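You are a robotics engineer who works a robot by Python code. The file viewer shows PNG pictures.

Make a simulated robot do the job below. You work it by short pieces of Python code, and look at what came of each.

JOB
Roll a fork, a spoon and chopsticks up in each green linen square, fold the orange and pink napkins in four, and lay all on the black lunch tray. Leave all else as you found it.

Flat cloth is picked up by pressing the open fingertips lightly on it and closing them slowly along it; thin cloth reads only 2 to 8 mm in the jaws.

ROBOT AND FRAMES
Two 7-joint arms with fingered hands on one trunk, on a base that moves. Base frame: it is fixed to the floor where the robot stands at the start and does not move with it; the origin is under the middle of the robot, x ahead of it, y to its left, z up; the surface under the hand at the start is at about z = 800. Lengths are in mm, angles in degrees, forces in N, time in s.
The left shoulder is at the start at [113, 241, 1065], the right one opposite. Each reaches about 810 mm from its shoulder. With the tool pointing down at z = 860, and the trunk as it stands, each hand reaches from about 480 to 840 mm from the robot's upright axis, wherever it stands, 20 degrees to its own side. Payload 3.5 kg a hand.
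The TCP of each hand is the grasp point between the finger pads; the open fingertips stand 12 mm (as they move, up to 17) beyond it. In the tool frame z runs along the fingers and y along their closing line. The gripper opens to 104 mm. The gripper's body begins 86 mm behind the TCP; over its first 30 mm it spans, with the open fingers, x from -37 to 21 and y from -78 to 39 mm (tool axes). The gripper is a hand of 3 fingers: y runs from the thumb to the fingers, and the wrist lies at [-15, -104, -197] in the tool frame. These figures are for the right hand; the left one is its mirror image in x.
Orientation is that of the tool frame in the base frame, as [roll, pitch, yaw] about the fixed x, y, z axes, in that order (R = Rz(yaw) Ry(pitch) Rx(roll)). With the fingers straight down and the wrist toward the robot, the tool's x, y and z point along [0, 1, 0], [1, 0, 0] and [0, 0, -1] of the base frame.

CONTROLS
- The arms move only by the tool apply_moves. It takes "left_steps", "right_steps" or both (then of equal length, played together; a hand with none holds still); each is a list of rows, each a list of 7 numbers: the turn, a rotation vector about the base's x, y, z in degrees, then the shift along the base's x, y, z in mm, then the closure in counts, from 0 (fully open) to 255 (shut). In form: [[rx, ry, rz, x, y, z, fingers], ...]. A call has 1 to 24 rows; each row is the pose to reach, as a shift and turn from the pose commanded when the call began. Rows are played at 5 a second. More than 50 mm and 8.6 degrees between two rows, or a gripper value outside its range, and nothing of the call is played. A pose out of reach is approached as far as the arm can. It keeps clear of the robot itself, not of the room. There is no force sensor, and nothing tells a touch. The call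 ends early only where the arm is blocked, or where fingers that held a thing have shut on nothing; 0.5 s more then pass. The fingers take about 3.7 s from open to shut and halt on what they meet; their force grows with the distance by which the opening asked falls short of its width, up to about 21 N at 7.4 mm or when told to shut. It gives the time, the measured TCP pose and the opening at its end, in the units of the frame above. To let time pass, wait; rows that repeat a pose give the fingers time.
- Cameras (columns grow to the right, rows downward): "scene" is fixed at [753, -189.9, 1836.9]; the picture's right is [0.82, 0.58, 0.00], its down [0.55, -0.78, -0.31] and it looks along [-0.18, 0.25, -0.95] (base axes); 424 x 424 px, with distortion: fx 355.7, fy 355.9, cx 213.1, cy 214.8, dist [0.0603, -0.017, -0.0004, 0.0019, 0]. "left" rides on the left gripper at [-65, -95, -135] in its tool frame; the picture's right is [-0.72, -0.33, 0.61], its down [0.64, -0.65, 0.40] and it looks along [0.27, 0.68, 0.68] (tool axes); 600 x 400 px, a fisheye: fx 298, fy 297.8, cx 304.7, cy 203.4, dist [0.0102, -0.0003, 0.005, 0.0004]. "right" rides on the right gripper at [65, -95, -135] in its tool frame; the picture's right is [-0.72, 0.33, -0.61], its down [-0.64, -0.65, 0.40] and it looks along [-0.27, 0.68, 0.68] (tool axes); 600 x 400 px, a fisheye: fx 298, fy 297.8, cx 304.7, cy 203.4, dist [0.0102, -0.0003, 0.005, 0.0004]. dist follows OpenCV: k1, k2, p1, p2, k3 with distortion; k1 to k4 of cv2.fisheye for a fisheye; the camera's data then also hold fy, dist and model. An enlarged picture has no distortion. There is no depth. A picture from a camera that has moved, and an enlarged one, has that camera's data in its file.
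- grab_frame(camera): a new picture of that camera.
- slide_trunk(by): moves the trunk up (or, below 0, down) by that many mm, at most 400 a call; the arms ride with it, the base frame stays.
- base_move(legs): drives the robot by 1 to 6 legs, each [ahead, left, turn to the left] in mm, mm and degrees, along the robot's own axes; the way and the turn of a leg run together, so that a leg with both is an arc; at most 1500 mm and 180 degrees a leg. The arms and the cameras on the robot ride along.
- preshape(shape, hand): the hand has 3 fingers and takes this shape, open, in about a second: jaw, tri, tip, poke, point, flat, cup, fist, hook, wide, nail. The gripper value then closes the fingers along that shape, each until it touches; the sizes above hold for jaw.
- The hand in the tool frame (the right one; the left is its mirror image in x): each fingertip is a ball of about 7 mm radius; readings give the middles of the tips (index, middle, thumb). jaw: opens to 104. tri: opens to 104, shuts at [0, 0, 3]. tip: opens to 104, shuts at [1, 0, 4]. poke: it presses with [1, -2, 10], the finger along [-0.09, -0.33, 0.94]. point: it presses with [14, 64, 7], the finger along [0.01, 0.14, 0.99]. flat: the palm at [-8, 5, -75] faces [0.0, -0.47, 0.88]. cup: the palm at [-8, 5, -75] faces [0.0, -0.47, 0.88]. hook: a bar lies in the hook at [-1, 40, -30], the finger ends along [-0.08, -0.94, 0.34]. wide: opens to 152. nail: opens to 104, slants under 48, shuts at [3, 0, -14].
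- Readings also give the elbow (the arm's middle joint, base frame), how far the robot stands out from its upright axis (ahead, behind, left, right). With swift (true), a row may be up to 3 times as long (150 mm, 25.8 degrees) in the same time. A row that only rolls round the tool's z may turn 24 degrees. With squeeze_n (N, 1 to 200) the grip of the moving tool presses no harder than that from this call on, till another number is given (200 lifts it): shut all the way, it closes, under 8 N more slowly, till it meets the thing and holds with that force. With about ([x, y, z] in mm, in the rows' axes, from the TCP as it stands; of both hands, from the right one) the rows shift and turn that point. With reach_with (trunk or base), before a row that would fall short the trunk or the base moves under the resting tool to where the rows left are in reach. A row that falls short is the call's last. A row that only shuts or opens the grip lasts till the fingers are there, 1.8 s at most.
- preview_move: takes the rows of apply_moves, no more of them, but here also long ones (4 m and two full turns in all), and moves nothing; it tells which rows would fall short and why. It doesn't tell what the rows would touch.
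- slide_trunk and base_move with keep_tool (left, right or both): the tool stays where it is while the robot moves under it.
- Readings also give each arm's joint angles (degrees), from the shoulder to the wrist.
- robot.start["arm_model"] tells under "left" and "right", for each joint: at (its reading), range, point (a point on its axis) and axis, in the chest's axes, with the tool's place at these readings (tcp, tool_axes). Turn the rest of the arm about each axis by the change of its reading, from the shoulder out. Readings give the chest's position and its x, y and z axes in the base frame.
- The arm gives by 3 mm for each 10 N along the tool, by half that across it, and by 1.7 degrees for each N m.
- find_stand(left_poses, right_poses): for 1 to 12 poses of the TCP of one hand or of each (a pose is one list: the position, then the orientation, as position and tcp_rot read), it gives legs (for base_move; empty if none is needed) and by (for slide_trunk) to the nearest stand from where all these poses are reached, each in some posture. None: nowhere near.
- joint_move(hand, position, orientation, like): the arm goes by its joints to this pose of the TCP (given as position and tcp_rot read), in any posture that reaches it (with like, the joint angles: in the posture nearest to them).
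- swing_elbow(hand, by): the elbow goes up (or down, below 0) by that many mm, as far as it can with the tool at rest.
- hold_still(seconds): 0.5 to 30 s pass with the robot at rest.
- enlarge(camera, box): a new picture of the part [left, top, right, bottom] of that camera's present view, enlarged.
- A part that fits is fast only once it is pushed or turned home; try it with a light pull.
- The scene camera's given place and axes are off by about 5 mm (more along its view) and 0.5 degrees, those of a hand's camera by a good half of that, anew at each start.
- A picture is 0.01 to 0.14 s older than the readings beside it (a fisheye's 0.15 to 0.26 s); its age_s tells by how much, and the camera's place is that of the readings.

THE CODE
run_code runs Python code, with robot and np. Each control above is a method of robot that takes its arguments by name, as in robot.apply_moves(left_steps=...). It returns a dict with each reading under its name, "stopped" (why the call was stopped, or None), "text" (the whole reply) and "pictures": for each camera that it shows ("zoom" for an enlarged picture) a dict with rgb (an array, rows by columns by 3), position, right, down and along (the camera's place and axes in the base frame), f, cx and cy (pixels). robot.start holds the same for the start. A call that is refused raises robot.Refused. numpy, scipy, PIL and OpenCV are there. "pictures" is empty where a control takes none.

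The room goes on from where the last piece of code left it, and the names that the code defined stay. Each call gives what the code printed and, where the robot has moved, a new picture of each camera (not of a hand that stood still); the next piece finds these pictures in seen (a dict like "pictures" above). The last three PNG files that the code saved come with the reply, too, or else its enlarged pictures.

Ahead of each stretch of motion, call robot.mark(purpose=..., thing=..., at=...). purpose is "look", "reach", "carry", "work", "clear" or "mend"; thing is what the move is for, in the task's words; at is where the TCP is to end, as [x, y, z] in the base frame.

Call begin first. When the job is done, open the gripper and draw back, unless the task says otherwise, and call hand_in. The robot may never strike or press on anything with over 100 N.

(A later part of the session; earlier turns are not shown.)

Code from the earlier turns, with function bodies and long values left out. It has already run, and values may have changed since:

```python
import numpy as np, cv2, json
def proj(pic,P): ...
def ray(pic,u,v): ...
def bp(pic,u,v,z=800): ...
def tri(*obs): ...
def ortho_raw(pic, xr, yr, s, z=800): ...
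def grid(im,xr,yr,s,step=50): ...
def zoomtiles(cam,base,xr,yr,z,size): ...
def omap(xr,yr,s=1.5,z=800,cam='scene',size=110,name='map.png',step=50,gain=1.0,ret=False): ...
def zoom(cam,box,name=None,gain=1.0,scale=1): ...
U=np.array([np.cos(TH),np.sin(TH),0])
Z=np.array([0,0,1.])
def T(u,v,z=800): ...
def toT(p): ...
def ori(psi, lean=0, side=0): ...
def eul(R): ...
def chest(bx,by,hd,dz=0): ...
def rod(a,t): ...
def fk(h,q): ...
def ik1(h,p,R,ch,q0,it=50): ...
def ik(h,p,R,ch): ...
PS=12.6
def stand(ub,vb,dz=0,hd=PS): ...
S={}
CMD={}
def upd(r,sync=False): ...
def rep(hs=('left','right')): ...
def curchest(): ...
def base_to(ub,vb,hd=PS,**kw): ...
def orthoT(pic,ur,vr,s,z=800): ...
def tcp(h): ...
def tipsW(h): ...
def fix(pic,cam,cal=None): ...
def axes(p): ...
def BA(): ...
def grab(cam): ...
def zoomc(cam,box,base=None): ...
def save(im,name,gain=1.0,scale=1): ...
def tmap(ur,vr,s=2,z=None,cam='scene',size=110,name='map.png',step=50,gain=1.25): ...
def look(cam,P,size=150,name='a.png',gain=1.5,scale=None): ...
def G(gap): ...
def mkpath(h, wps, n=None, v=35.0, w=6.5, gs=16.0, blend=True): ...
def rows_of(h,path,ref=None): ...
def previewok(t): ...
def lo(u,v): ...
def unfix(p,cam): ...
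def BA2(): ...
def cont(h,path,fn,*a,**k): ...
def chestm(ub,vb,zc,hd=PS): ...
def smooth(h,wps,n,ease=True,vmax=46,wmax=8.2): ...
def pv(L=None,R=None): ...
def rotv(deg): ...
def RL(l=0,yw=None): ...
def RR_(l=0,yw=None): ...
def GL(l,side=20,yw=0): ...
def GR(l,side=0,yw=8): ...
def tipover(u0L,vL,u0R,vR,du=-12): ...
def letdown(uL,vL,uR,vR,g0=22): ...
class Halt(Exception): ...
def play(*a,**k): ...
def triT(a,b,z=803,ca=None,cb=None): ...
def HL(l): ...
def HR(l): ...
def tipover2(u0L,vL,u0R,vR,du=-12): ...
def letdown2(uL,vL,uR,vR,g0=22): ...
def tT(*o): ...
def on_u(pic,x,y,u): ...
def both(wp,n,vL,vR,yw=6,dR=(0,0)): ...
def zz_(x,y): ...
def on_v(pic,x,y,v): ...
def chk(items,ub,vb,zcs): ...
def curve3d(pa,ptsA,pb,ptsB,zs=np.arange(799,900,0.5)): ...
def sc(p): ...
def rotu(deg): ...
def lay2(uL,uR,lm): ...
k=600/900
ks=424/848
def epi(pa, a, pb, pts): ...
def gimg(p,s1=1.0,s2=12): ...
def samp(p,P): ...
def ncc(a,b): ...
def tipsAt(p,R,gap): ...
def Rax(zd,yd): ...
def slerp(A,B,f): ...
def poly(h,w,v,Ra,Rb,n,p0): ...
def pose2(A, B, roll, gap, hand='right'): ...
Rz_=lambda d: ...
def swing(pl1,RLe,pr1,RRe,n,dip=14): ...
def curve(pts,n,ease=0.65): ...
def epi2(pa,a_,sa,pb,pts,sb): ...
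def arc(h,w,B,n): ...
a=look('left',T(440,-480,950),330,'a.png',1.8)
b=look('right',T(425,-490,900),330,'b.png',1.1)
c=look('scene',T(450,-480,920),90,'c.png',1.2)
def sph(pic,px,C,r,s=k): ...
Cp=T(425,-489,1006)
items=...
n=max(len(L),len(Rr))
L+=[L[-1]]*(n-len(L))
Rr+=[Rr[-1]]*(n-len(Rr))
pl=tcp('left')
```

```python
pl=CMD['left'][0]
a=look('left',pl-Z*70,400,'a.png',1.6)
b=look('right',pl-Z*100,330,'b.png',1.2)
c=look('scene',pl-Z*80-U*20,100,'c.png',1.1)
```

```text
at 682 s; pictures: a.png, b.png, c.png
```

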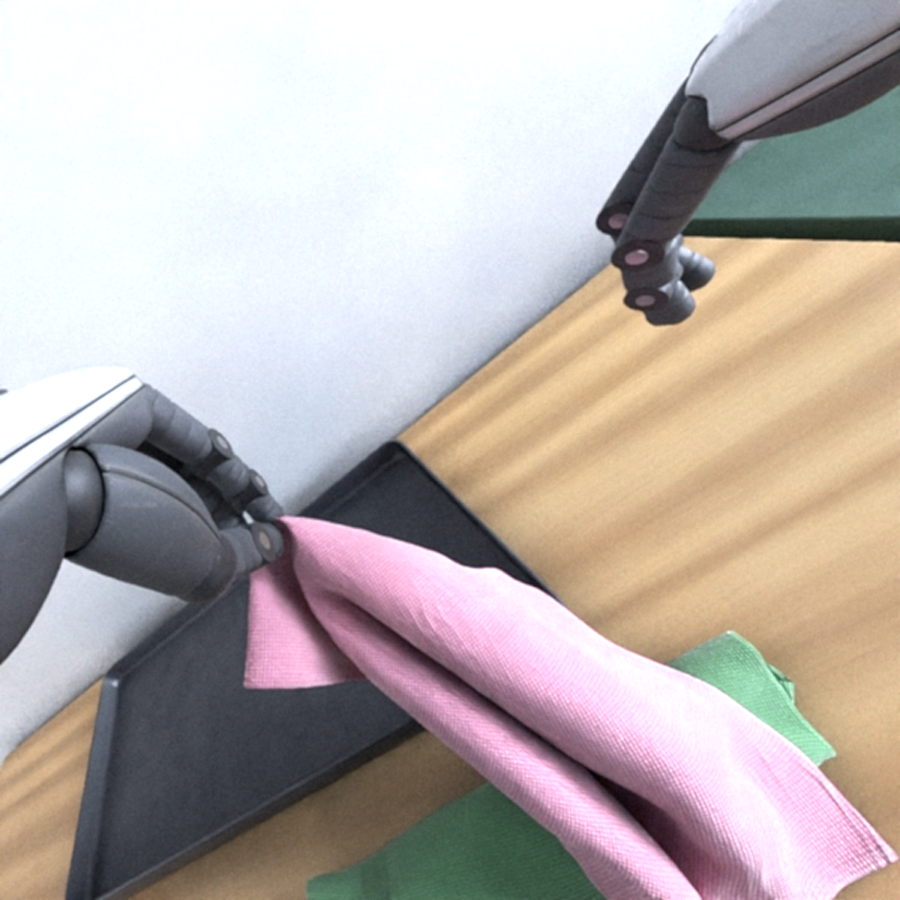

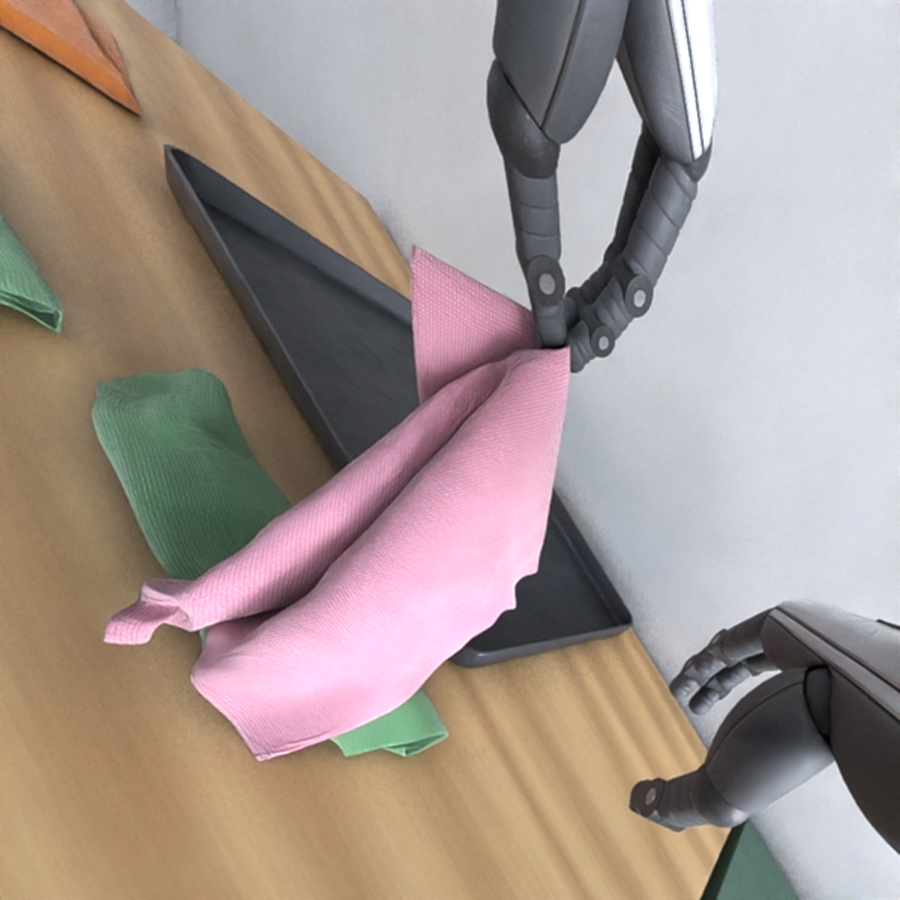

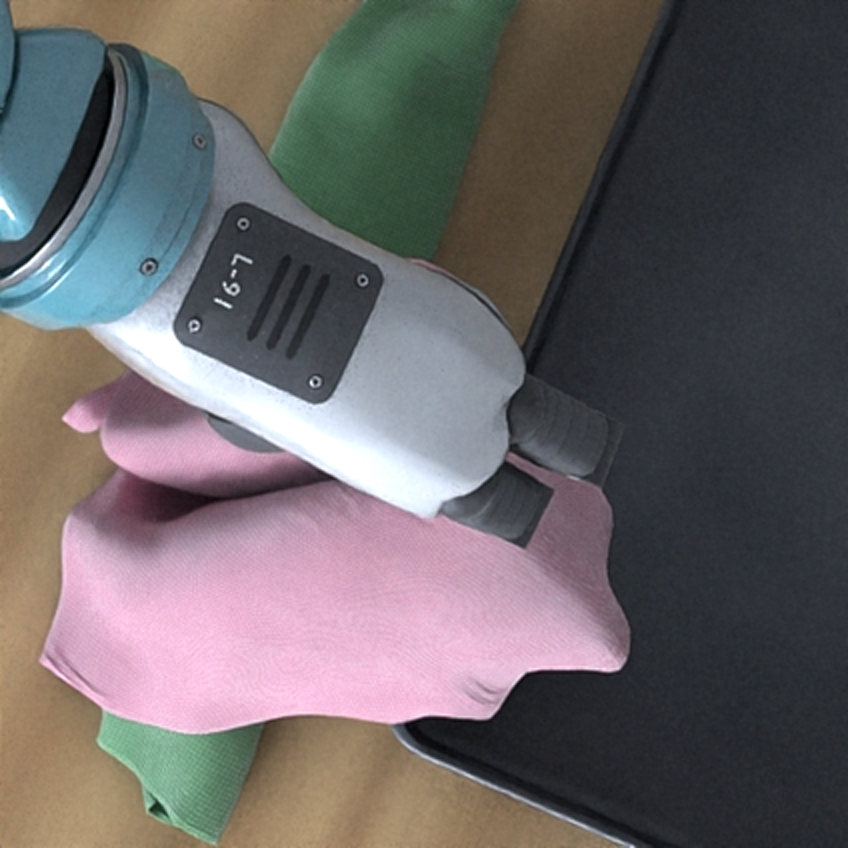

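```python
print('B1',tT((b,260*k,758*k),(c,42*ks,660*ks)),tT((b,260*k,758*k),(a,895*k,858*k)))
print('B2',tT((b,106*k,640*k),(c,63*ks,418*ks)))
print('mid hem',tT((b,415*k,247*k),(a,245*k,687*k)))
print('bend',tT((b,192*k,682*k),(c,65*ks,520*ks)))
print('side',tT((b,515*k,607*k),(c,490*ks,718*ks)),tT((b,537*k,572*k),(c,622*ks,668*ks)))
b2=look('right',T(500,-390,830),170,'b.png',1.2)
c2=look('scene',T(510,-390,830),60,'c.png',1.1)
a2=look('left',T(500,-390,830),200,'a.png',1.3)
```

```text
B1 (array([ 509.8, -435.7,  811.7]), [0.1, 0.1]) (array([ 509.6, -431.8,  800.9]), [1.5, 1.5])
B2 (array([ 485.4, -364.2,  821.7]), [0.7, 0.7])
mid hem (array([ 588.4, -287.5, 1007.2]), [1.9, 1.9])
bend (array([ 500.5, -392.9,  824.9]), [0.4, 0.4])
side (array([ 654.1, -392.9,  872.3]), [0.7, 0.7]) (array([ 686.2, -364.5,  883.5]), [0.1, 0.1])
at 682 s; pictures: b.png, c.png, a.png
```

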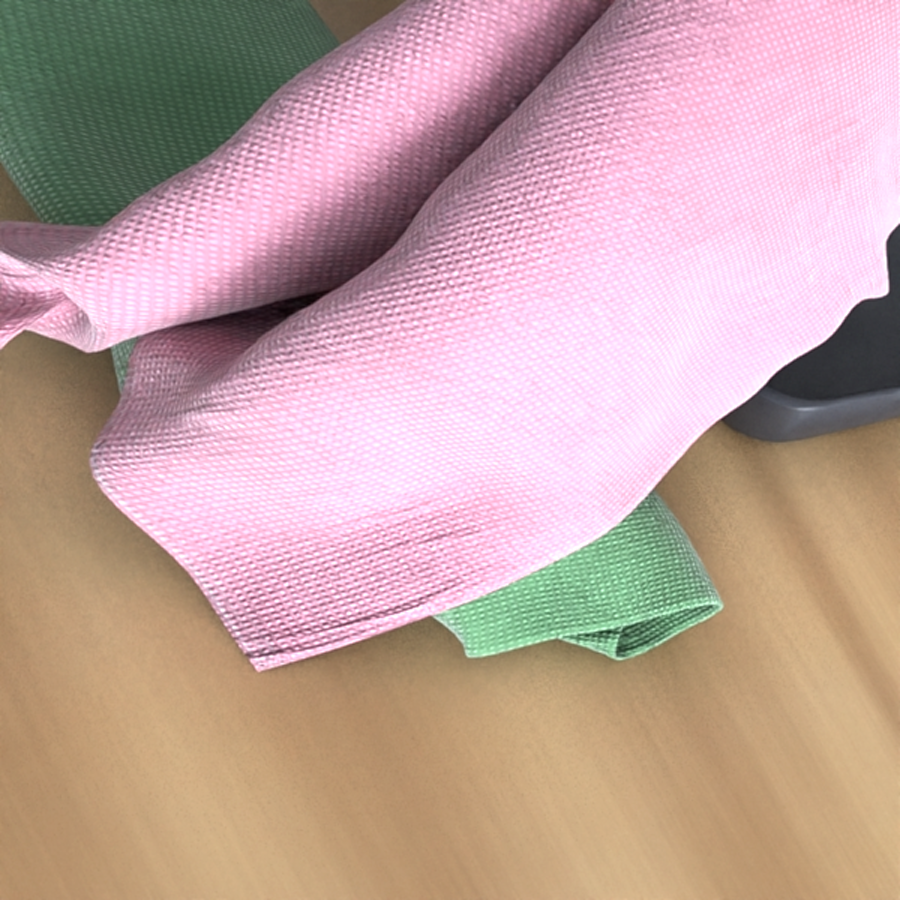

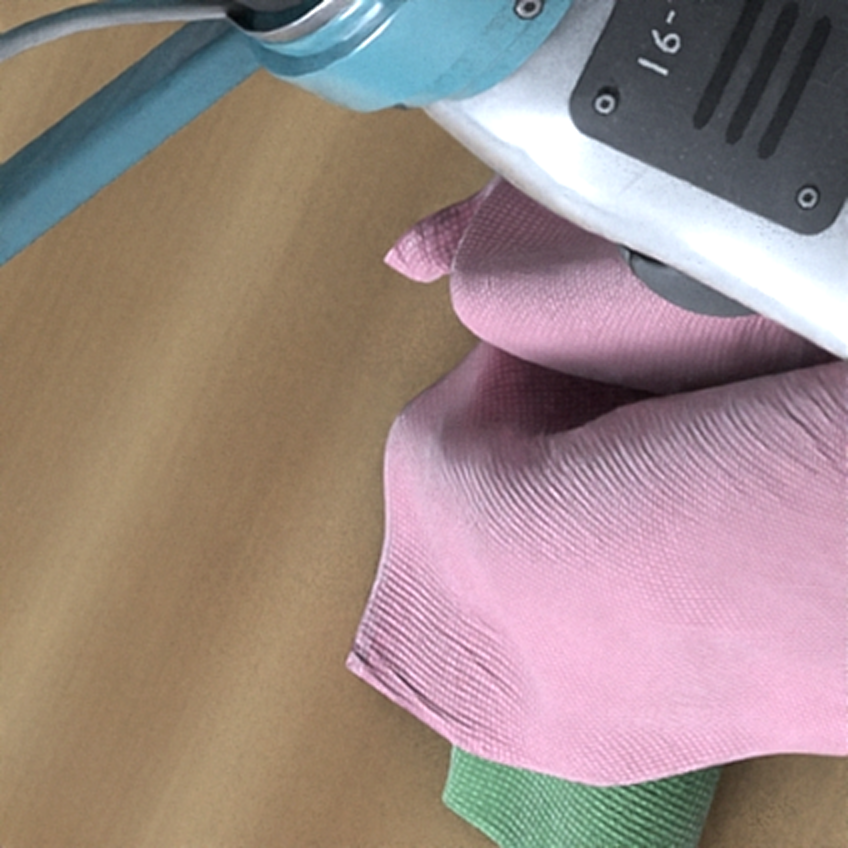

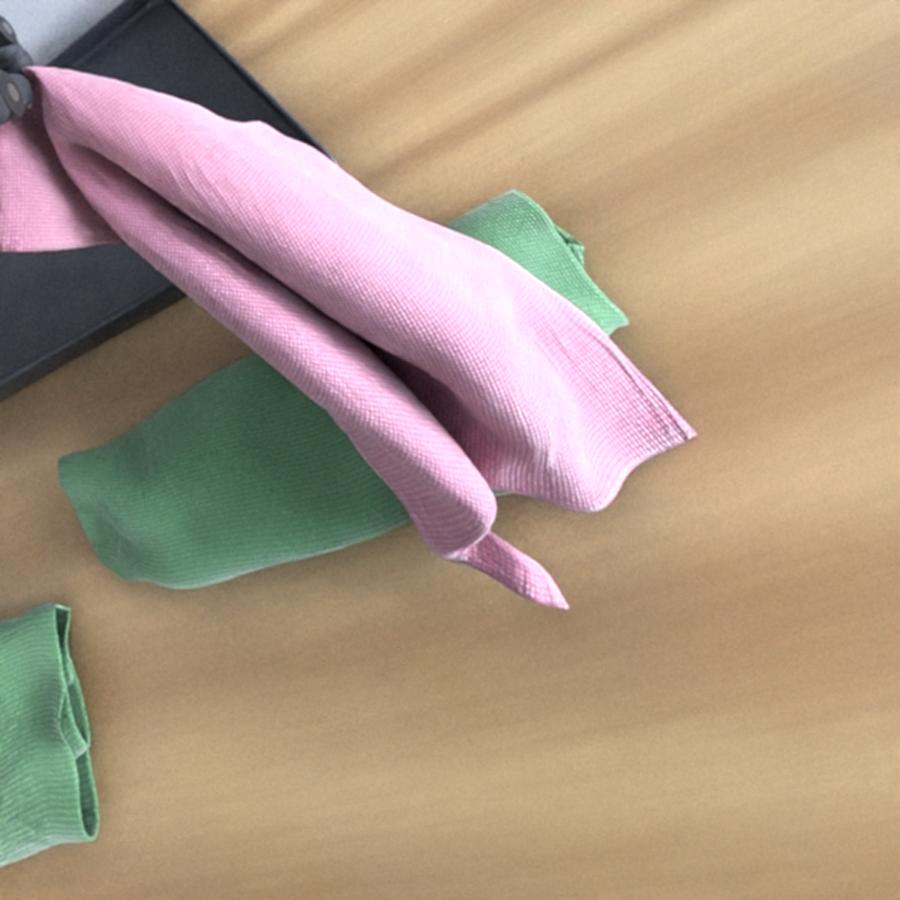

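```python
def HSr(a,down=0):
    z=np.array([np.cos(np.radians(a))*np.cos(np.radians(down)),np.sin(np.radians(a))*np.cos(np.radians(down)),-np.sin(np.radians(down))]); y=np.array([np.sin(np.radians(a)),-np.cos(np.radians(a)),0])
    return Rax(z,y)
def HSl(a,down=0):
    z=np.array([np.cos(np.radians(a))*np.cos(np.radians(down)),-np.sin(np.radians(a))*np.cos(np.radians(down)),-np.sin(np.radians(down))]); y=np.array([np.sin(np.radians(a)),np.cos(np.radians(a)),0])
    return Rax(z,y)
for a_ in (30,60,90,120):
    print(a_); chk([('right',T(620,-400,930),HSr(a_,0)),('right',T(620,-400,930),HSr(a_,20)),('right',T(620,-520,950),HSr(a_,20)),('left',T(630,-326,1210),RL(-15,0)),('left',T(630,-330,920),HSl(a_,15)),('right',T(630,-420,1230),RR_(-30,10))],110,-400,[1350,1300])
```

```text
30
1350 r:e0/m16j2 r:e0/m6j7 r:e0/m15j2 l:e0/m32j6 l:e13/m0j7 r:e0/m29j6
1300 r:e0/m21j2 r:e0/m15j2 r:e0/m20j2 l:e0/m31j4 l:e0/m15j7 r:e0/m27j4
60
1350 r:e0/m30j2 r:e0/m22j2 r:e0/m43j2 l:e0/m32j6 l:e0/m34j2 r:e0/m29j6
1300 r:e0/m28j2 r:e0/m27j2 r:e0/m42j4 l:e0/m31j4 l:e0/m35j2 r:e0/m27j4
90
1350 r:e0/m19j4 r:e0/m46j2 r:e0/m53j3 l:e0/m32j6 l:e0/m44j4 r:e0/m29j6
1300 r:e0/m47j2 r:e0/m54j2 r:e0/m49j2 l:e0/m31j4 l:e0/m56j3 r:e0/m27j4
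120
1350 r:e74/m1j4 r:e31/m6j4 r:e26/m5j4 l:e0/m32j6 l:e57/m1j4 r:e0/m29j6
1300 r:e31/m5j4 r:e0/m28j2 r:e0/m35j4 l:e0/m31j4 l:e15/m16j4 r:e0/m27j4
at 682 s; pictures: none, as the robot has not moved
```

```python
robot.mark(purpose='mend',thing='pink napkin',at=[float(x) for x in T(630,-326,1195)])
r=upd(robot.slide_trunk(by=170,keep_tool='right'),True); print(r['stopped'],S['chest position'])
Rr=smooth('right',[(T(620,-560,950),HSr(85,15),G(46))],12)
pv(None,Rr)
try: play(None,Rr)
except Halt: print('halt')
rep()
pl=CMD['left'][0]
a=look('left',pl-Z*150,330,'a.png',1.5)
b=look('right',pl-Z*230,380,'b.png',1.4)
c=look('scene',pl-Z*200,110,'c.png',1.1)
```

```text
None [211.9, -361.3, 1318.3]
every row is in reach
right T [ 619.9 -560.2  951.4] err [-0.1 -0.2  1.4] rot err 0.2 gap 46.8 g 142 tips [[6.2, 30.2, 4.4], [-11.3, 30.7, 4.2], [0.4, -31.0, 2.7]] q [66, 46, -118, 76, 67, 38, 88] elb [ 345. -837. 1202.]
t 689.4 stopped None
left T [ 630.1 -326.4 1196.7] err [0.  0.1 1. ] rot err 0.1 gap 5.4 g 255 tips [[-6.0, 8.8, 4.1], [11.0, 6.6, 1.8], [-0.6, -2.9, 0.1]] q [68, 19, -53, 114, 23, -105, 58] elb [ 420.  -82. 1209.]
right T [ 619.9 -560.2  951.4] err [-0.1 -0.2  1.4] rot err 0.2 gap 46.8 g 142 tips [[6.2, 30.2, 4.4], [-11.3, 30.7, 4.2], [0.4, -31.0, 2.7]] q [66, 46, -118, 76, 67, 38, 88] elb [ 345. -837. 1202.]
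t 689.4 stopped None
at 689 s; pictures: scene, right, left, a.png, b.png, c.png
```

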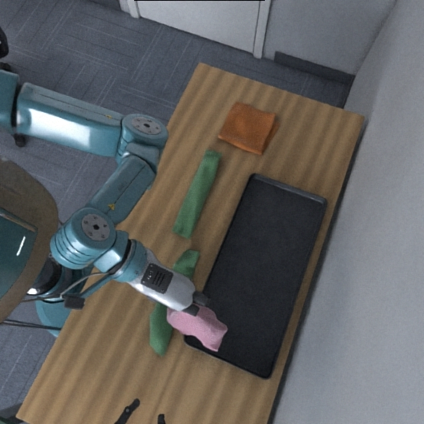

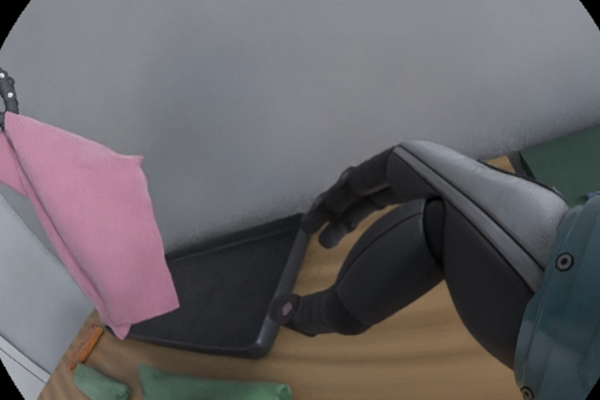

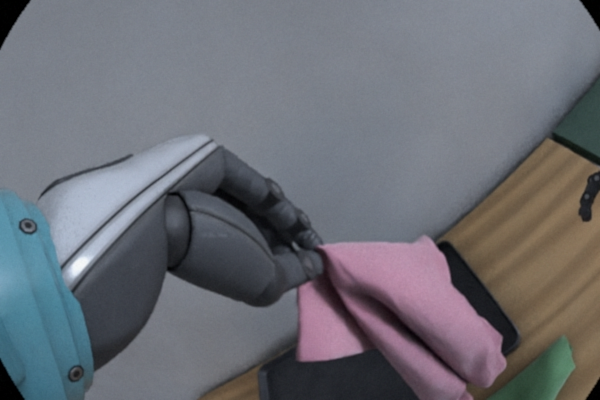

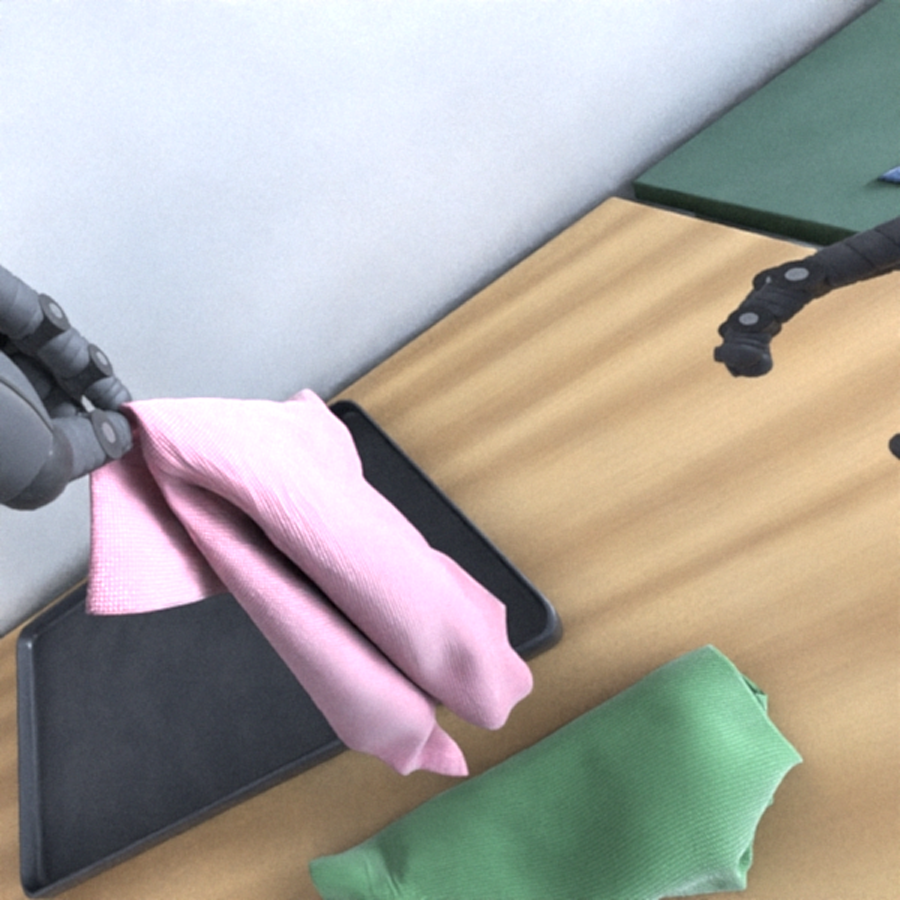

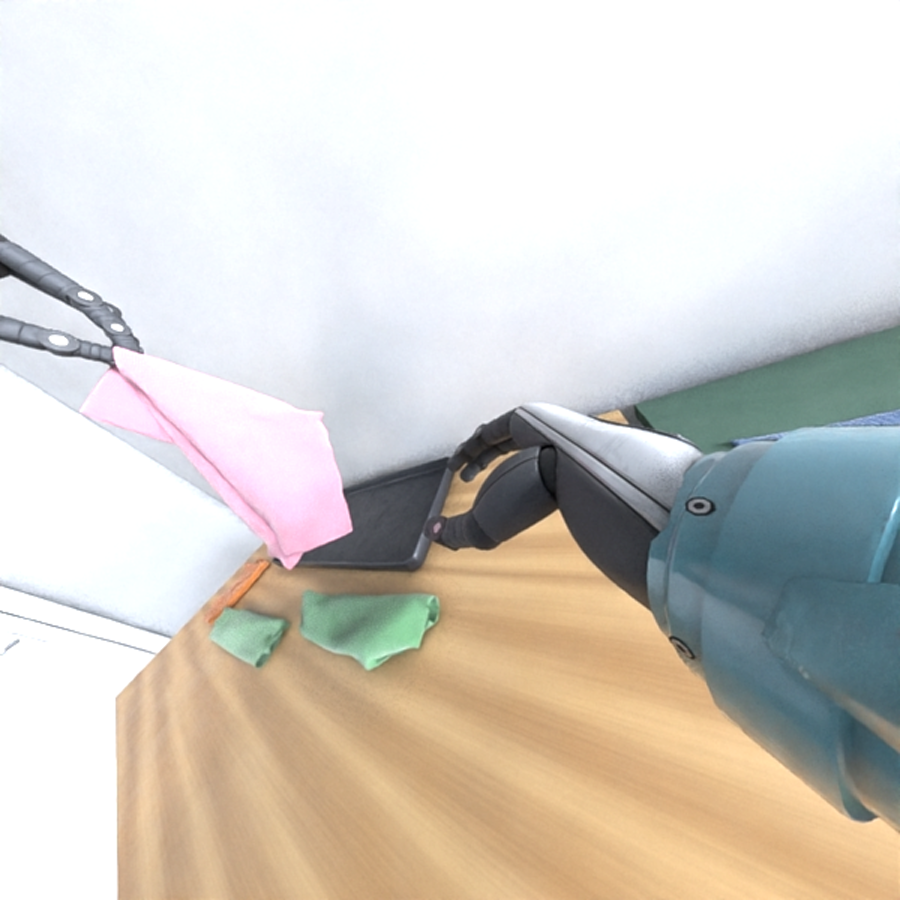

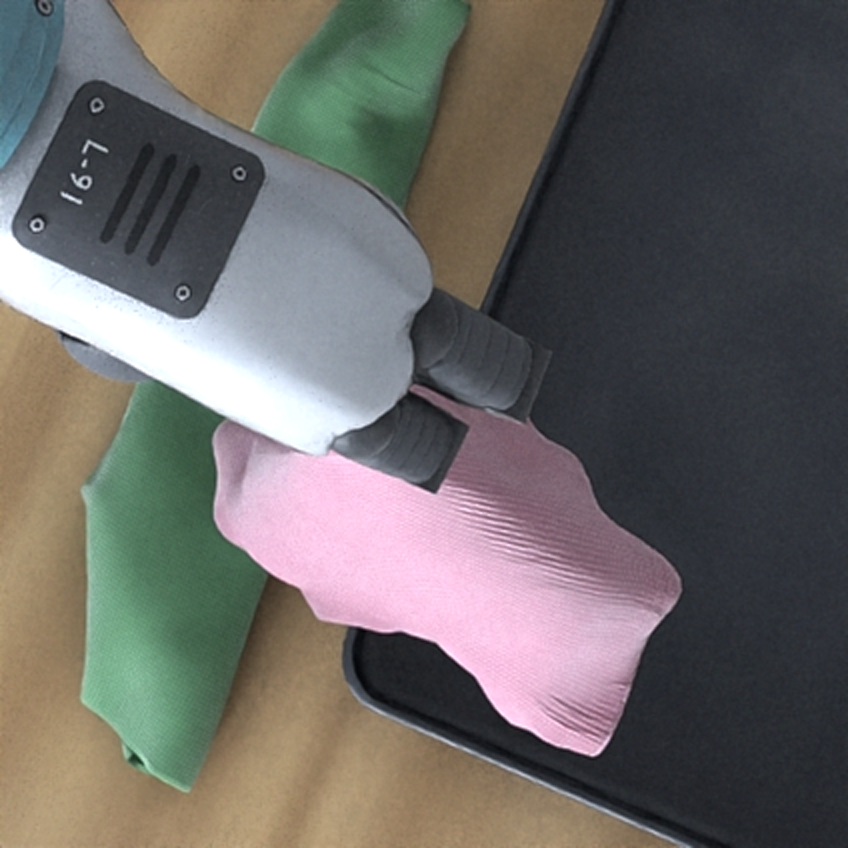

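```python
rf=grab('right'); b=zoomc('right',[60,130,280,350],rf); save(b['rgb'],'b.png',1.3,1.5)
print('B1',tT((rf,178.5,307),(c,322*ks,620*ks)),tT((rf,178.5,307),(a,505*k,605*k)))
print('side top',tT((rf,143,156),(c,600*ks,755*ks)),tT((rf,143,156),(a,305*k,390*k)))
ec=[(322,620),(400,632),(440,642),(480,690),(505,722),(560,745),(600,755)]
for p in [(176,290),(170,272),(163,250),(156,220),(148,190)]: print(p,epi2(rf,p,1,c,ec,ks))
ec2=[(322,620),(300,585),(255,562),(218,530),(215,490),(215,430)]
for p in [(165,313),(150,319),(135,325),(124,338)]: print('hem',p,epi2(rf,p,1,c,ec2,ks))
```

```text
B1 (array([ 614.9, -389.2,  927.2]), [1.3, 1.3]) (array([ 614.1, -387. ,  926.4]), [0.3, 0.3])
side top (array([ 711.9, -387.9, 1057.7]), [1.4, 1.4]) (array([ 713.3, -384.2, 1056.2]), [2.9, 2.9])
(176, 290) (array([ 628. , -386.4,  938.1]), 0.2, array([358., 626.]))
(170, 272) (array([ 640.3, -383.2,  953.2]), 0.2, array([394., 631.]))
(163, 250) (array([ 655.6, -379.9,  972.1]), 0.0, array([440., 642.]))
(156, 220) (array([ 672.1, -386.4,  999.4]), 0.1, array([478., 688.]))
(148, 190) (array([ 687.6, -390.6, 1027.6]), 0.0, array([519., 728.]))
hem (165, 313) (array([ 601.3, -382.2,  934.2]), 0.1, array([287., 578.]))
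hem (150, 319) (array([ 586.8, -380.1,  944.1]), 0.1, array([244., 553.]))
hem (135, 325) (array([ 574.2, -371.5,  951.4]), 0.0, array([216., 510.]))
hem (124, 338) (array([ 561.3, -349.3,  946.6]), 1.4, array([215., 430.]))
at 689 s; pictures: b.png
```

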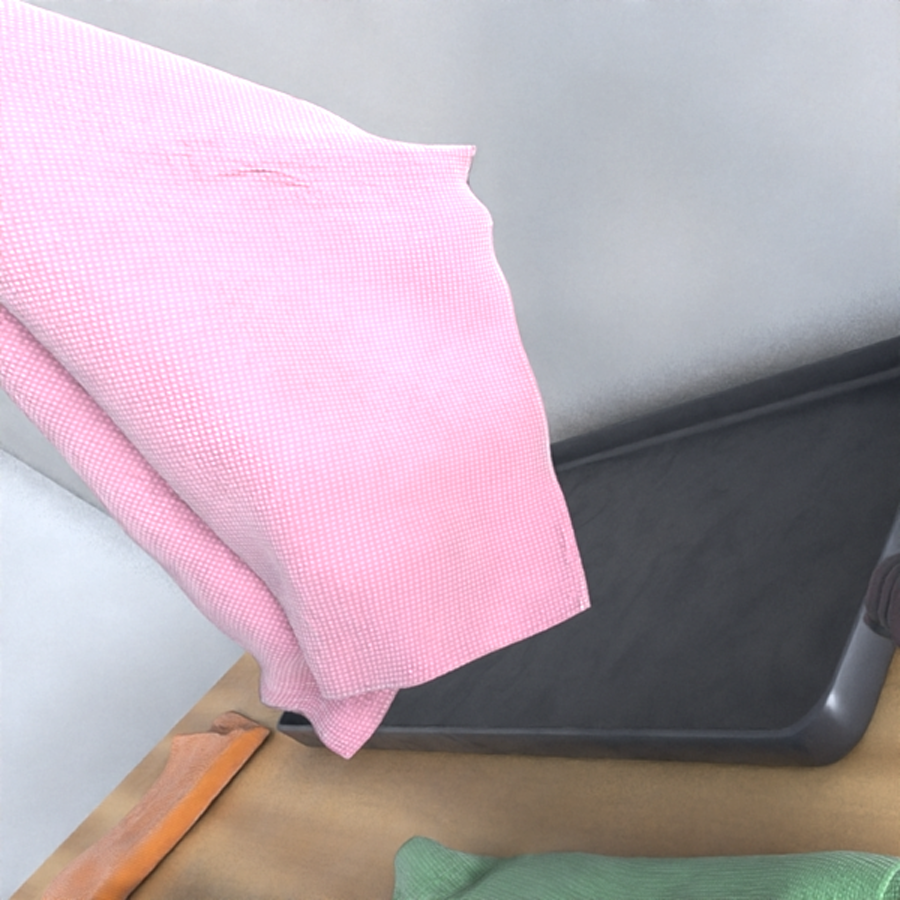

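```python
chk([('left',T(650,-350,1230),ori(PS-90,-15)),('left',T(620,-330,1230),ori(PS-90,-15)),('left',T(620,-330,1230),ori(PS-90,-30)),('right',T(570,-330,975),HSr(90,-20)),('right',T(570,-330,975),HSr(90,-10)),('right',T(570,-400,960),HSr(90,-20))],109,-400,[1318])
```

```text
1318 l:e0/m33j6 l:e0/m34j6 l:e0/m36j6 r:e0/m33j2 r:e0/m40j2 r:e0/m41j2
at 689 s; pictures: none, as the robot has not moved
```

```python
L=smooth('left',[(T(650,-350,1230),ori(PS-90,-15),255)],16)
Rr=smooth('right',[(T(588,-460,935),HSr(90,-15),G(36))],len(L))
pv(L,Rr)
try: play(L,Rr)
except Halt: print('halt')
robot.hold_still(seconds=0.8)
rf=grab('right'); save(rf['rgb'],'r.png',1.4,1.5)
a=look('left',T(590,-350,1020),260,'a.png',1.4)
c=look('scene',T(600,-360,1000),110,'c.png',1.1)
```

```text
every row is in reach
left T [ 650.3 -350.4 1230.9] err [ 0.3 -0.4  0.9] rot err 0.5 gap 5.8 g 255 tips [[-6.4, 9.6, 3.6], [11.4, 6.9, 2.2], [0.7, -1.6, -0.4]] q [78, 16, -39, 64, 94, -89, -47] elb [ 440.  -95. 1263.]
right T [ 588.2 -459.5  936.7] err [0.2 0.5 1.7] rot err 0.3 gap 36.4 g 167 tips [[6.0, 24.8, 4.2], [-10.0, 24.6, 4.0], [0.3, -26.7, 3.1]] q [48, 21, -112, 45, 64, 68, 107] elb [ 345. -722. 1103.]
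t 692.9 stopped None
at 694 s; pictures: scene, right, left, r.png, a.png, c.png
```

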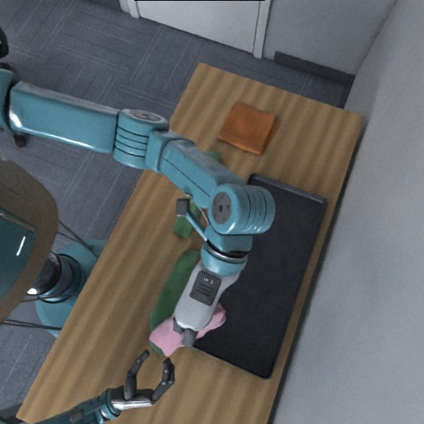

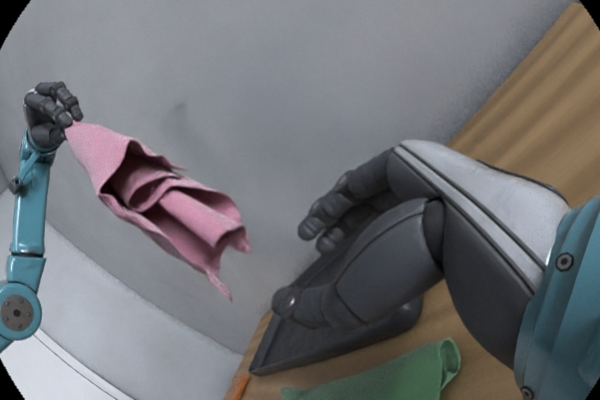

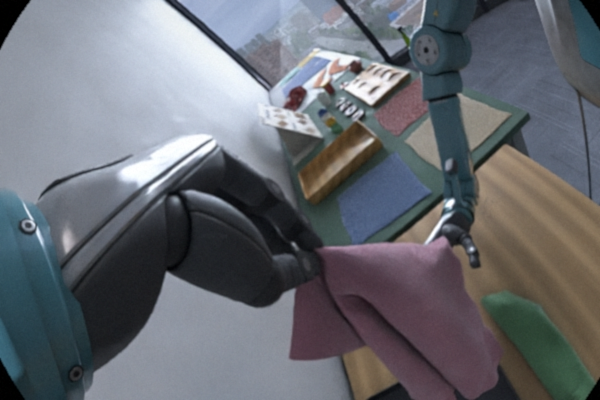

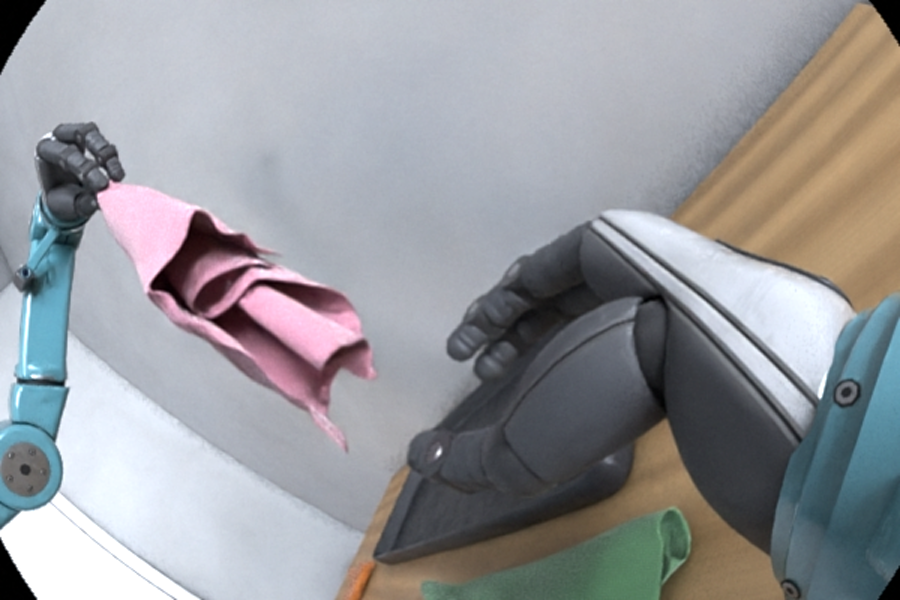

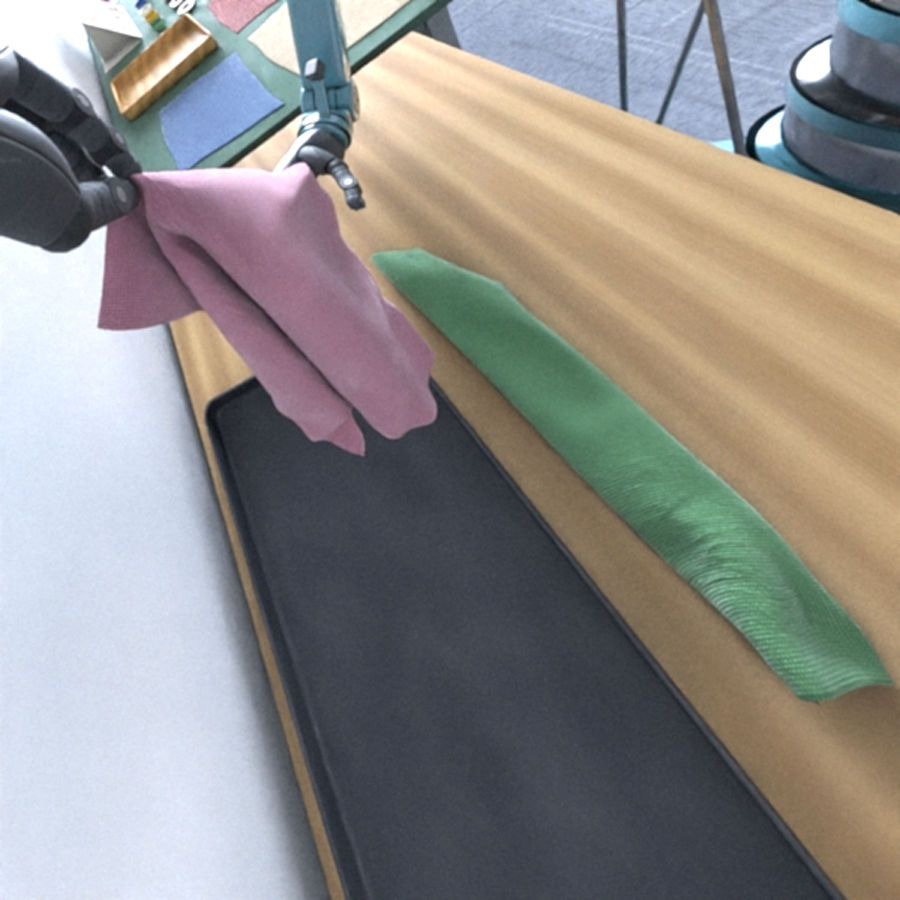

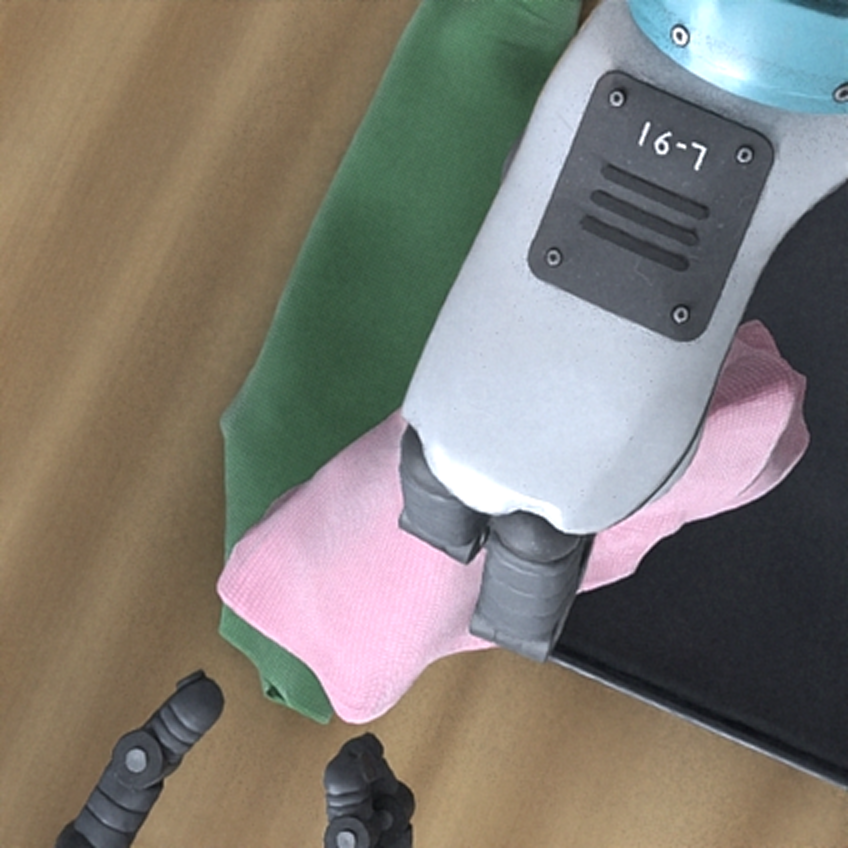

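```python
rf=grab('right'); b=zoomc('right',[120,160,290,330],rf); save(b['rgb'],'b.png',1.3,1.5)
a=look('left',T(595,-345,980),130,'a.png',1.4)
```

```text
at 694 s; pictures: b.png, a.png
```

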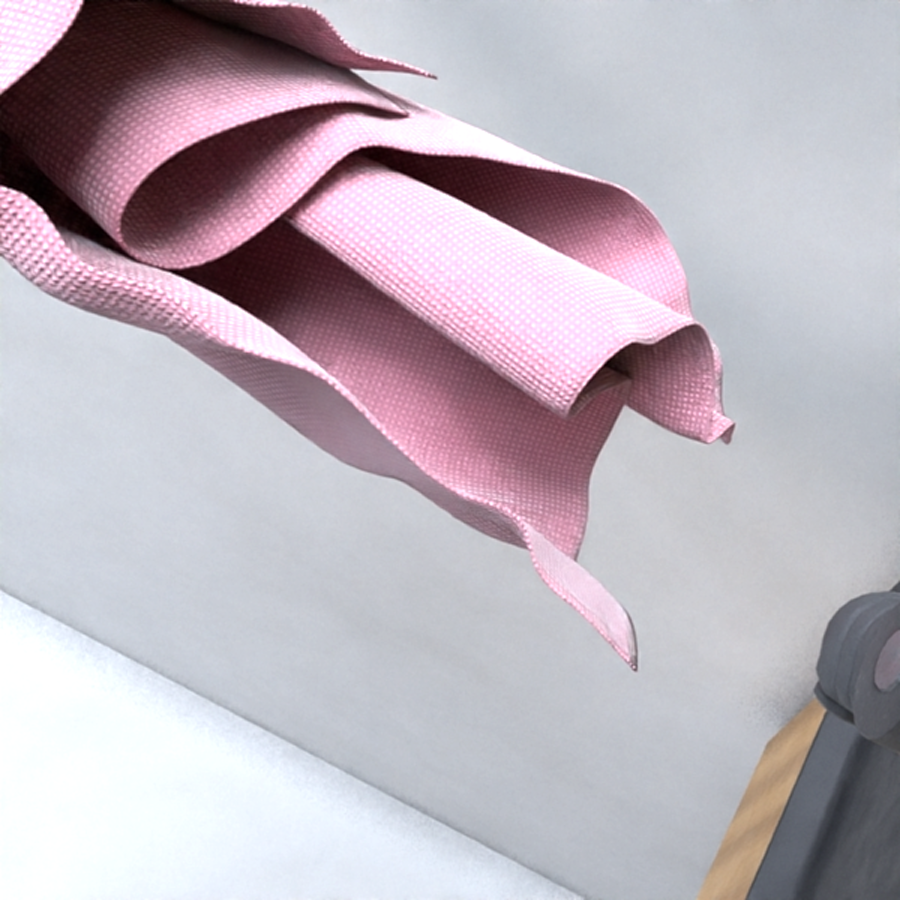

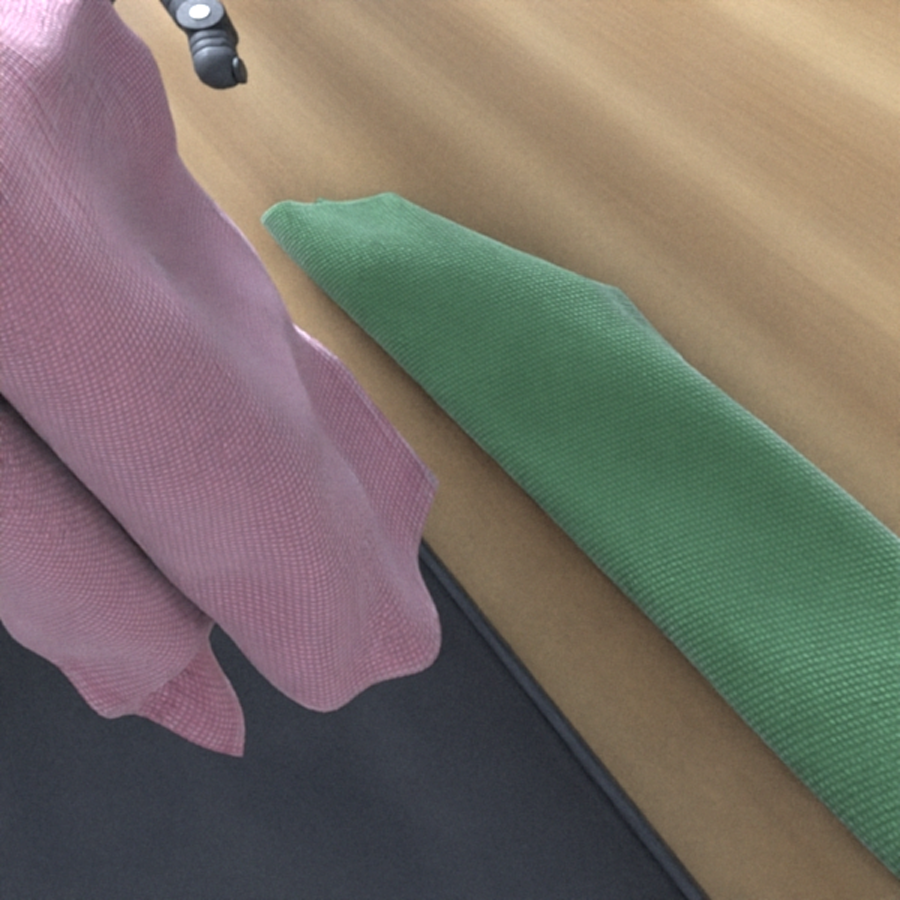

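```python
B1,e=tT((b,636*k,670*k),(a,437*k,482*k)); print('B1',B1,e)
ea=[(437,482),(385,420),(340,362),(293,323),(250,245),(180,160),(158,60)]
for p in [(595,630),(555,590),(530,550),(515,515),(440,480),(370,415),(300,368)]: print('side',p,epi(b,p,a,ea))
eh=[(437,482),(420,545),(425,590),(440,625),(435,660),(375,685),(330,710)]
for p in [(634,630),(610,590),(578,560),(588,490),(622,410)]: print('hem',p,epi(b,p,a,eh))
print('B2',tT((b,728*k,443*k),(a,242*k,756*k)))
```

```text
B1 [ 596.4 -317.1  954.8] [0.2, 0.2]
side (595, 630) (array([ 596.3, -325.7,  967.3]), 0.0, array([398. , 435.5]))
side (555, 590) (array([ 595.5, -337.2,  978.9]), 0.0, array([353.125     , 378.91666667]))
side (530, 550) (array([ 596.7, -345.9,  987.2]), 0.1, array([314.54166667, 340.875     ]))
side (515, 515) (array([ 595.8, -359.8,  992.4]), 0.0, array([273.29166667, 287.25      ]))
side (440, 480) (array([ 592.9, -364.4, 1007.6]), 0.0, array([251.79166667, 248.25      ]))
side (370, 415) (array([ 592.1, -377. , 1022.9]), 0.1, array([203.33333333, 188.33333333]))
side (300, 368) (array([ 586.2, -393. , 1033.3]), 0.0, array([170.83333333, 118.33333333]))
hem (634, 630) (array([ 607.2, -308.5,  959.3]), 0.0, array([423.54166667, 531.875     ]))
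hem (610, 590) (array([ 622.1, -286. ,  969. ]), 0.0, array([435.83333333, 654.16666667]))
hem (578, 560) (array([ 626.2, -283.3,  980. ]), 0.0, array([417.5       , 667.29166667]))
hem (588, 490) (array([ 645. , -281.5,  987.7]), 0.1, array([339.375     , 704.79166667]))
hem (622, 410) (array([ 656.5, -286.7,  988.6]), 10.4, array([330., 710.]))
B2 (array([ 677.2, -284.6,  961.5]), [0.7, 0.7])
at 694 s; pictures: none, as the robot has not moved
```

```python
Rg=HSr(78,-15)
Rr=smooth('right',[(T(585,-385,962),Rg,G(32)),(T(598,-324,978),Rg,G(30))],9)
Rr=cont('right',Rr,mkpath,[(None,None,255,6)])
robot.mark(purpose='mend',thing='pink napkin',at=[float(x) for x in Rr[-1][0]])
pv(None,Rr)
try: play(None,Rr,squeeze_n=18)
except Halt: print('halt')
b=look('right',T(598,-321,985),150,'b.png',1.3)
a=look('left',T(598,-330,985),130,'a.png',1.4)
```

```text
every row is in reach
right T [ 598.3 -323.7  980.2] err [0.3 0.3 2.2] rot err 0.3 gap 4.7 g 255 tips [[7.4, 6.5, 2.4], [-10.9, 7.0, 2.4], [0.1, -4.0, 1.3]] q [46, 11, -100, 60, 84, 53, 73] elb [ 347. -672. 1093.]
t 699.7 stopped None
at 700 s; pictures: scene, right, b.png, a.png
```

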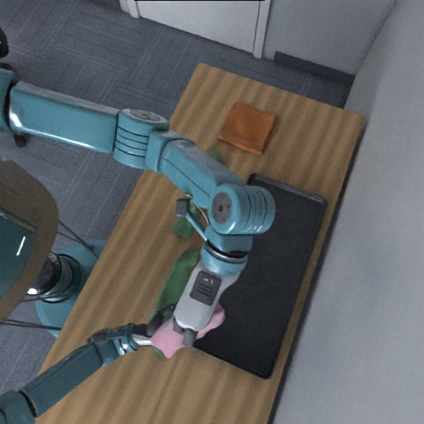

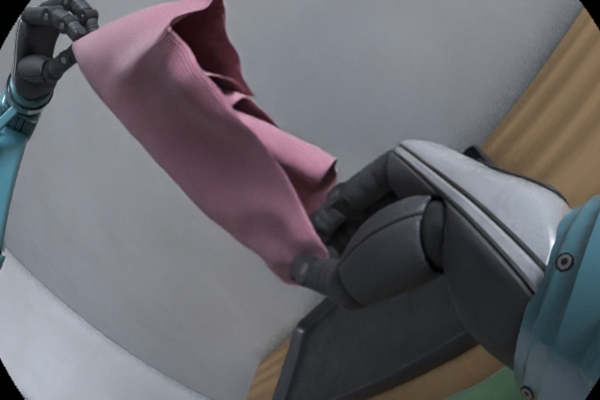

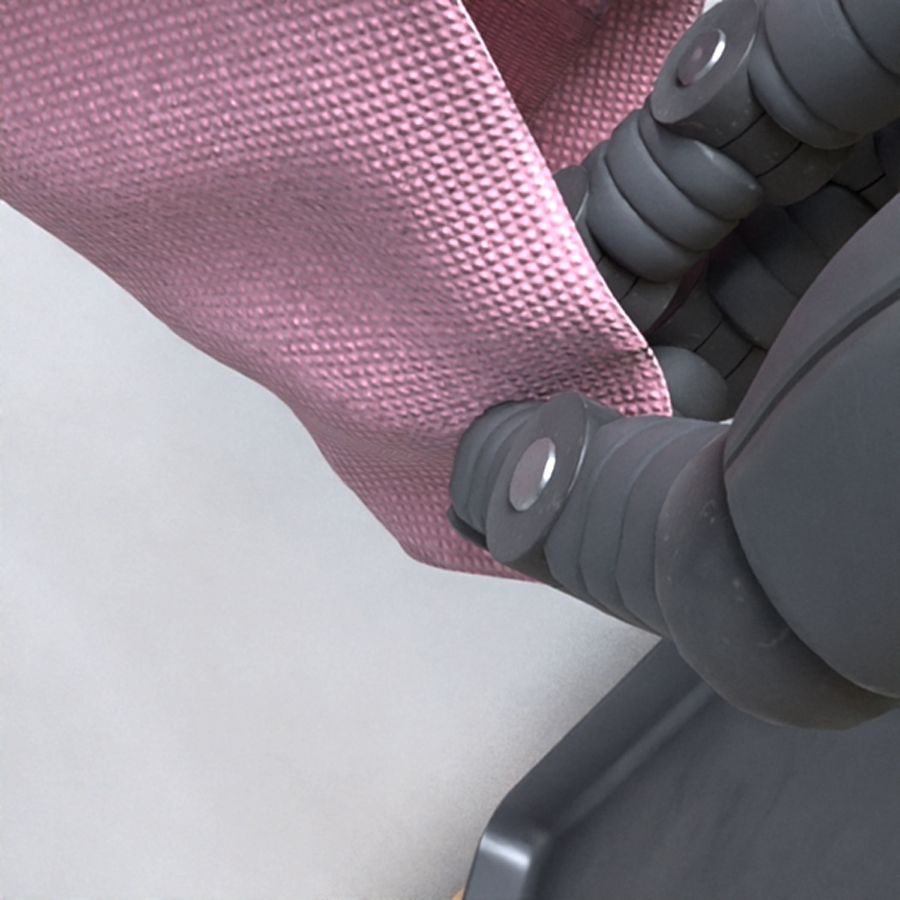

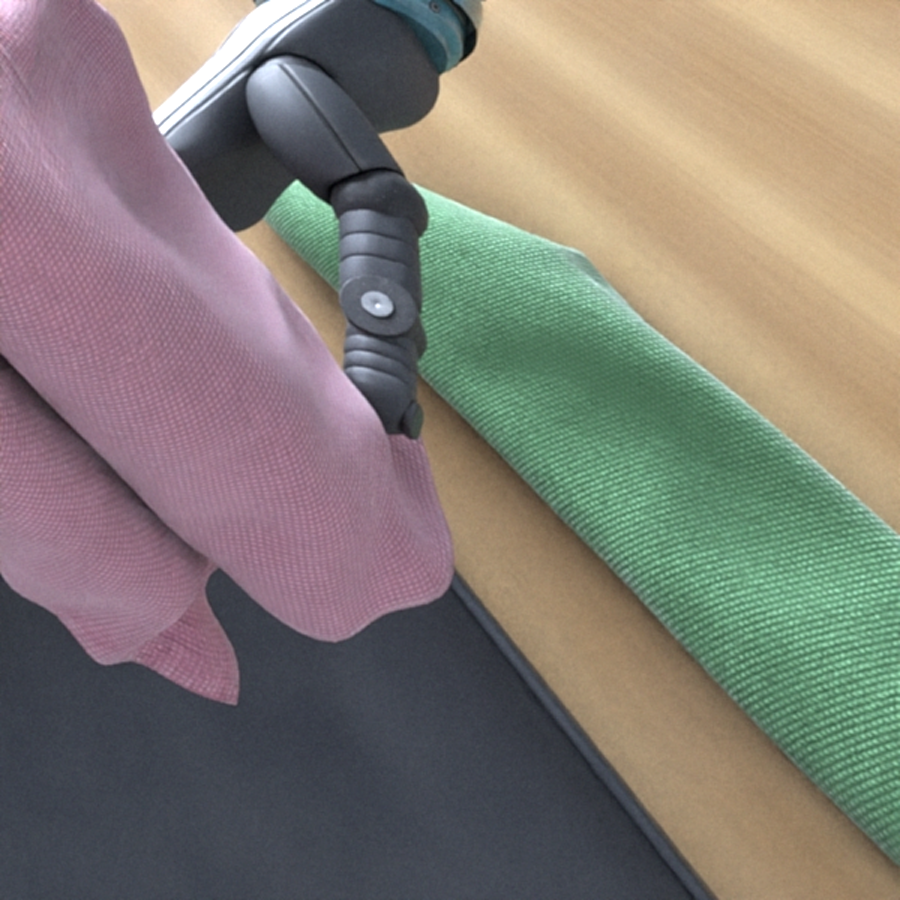

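```python
RRn=RR_(-20,10); RLh=HSl(80,12); RL0=CMD['left'][1]; RR0=CMD['right'][1]
Rr=smooth('right',[(T(590,-465,1050),slerp(RR0,RRn,0.35),255),(T(600,-480,1180),slerp(RR0,RRn,0.72),255),(T(620,-420,1250),RRn,255)],17)
L=smooth('left',[(T(650,-300,1200),slerp(RL0,RLh,0.25),255),(T(640,-260,1120),slerp(RL0,RLh,0.5),255),(T(630,-290,1040),slerp(RL0,RLh,0.7),255)],len(Rr))
n=max(len(L),len(Rr)); L+=[L[-1]]*(n-len(L)); Rr+=[Rr[-1]]*(n-len(Rr))
print(n,[round(float(np.linalg.norm(l[0]-r_[0]))) for l,r_ in zip(L,Rr)])
L2=cont('left',L,mkpath,[(T(630,-290,1034),slerp(RL0,RLh,0.74),G(20),3),(T(610,-215,975),RLh,G(40),4)])
Rr+=[Rr[-1]]*(len(L2)-len(Rr))
pv(L2[:24],Rr[:24]); print(len(L2))
```

```text
18 [253, 247, 242, 239, 237, 235, 230, 221, 215, 216, 223, 232, 237, 239, 240, 241, 244, 247]
every row is in reach
25
at 700 s; pictures: scene
```

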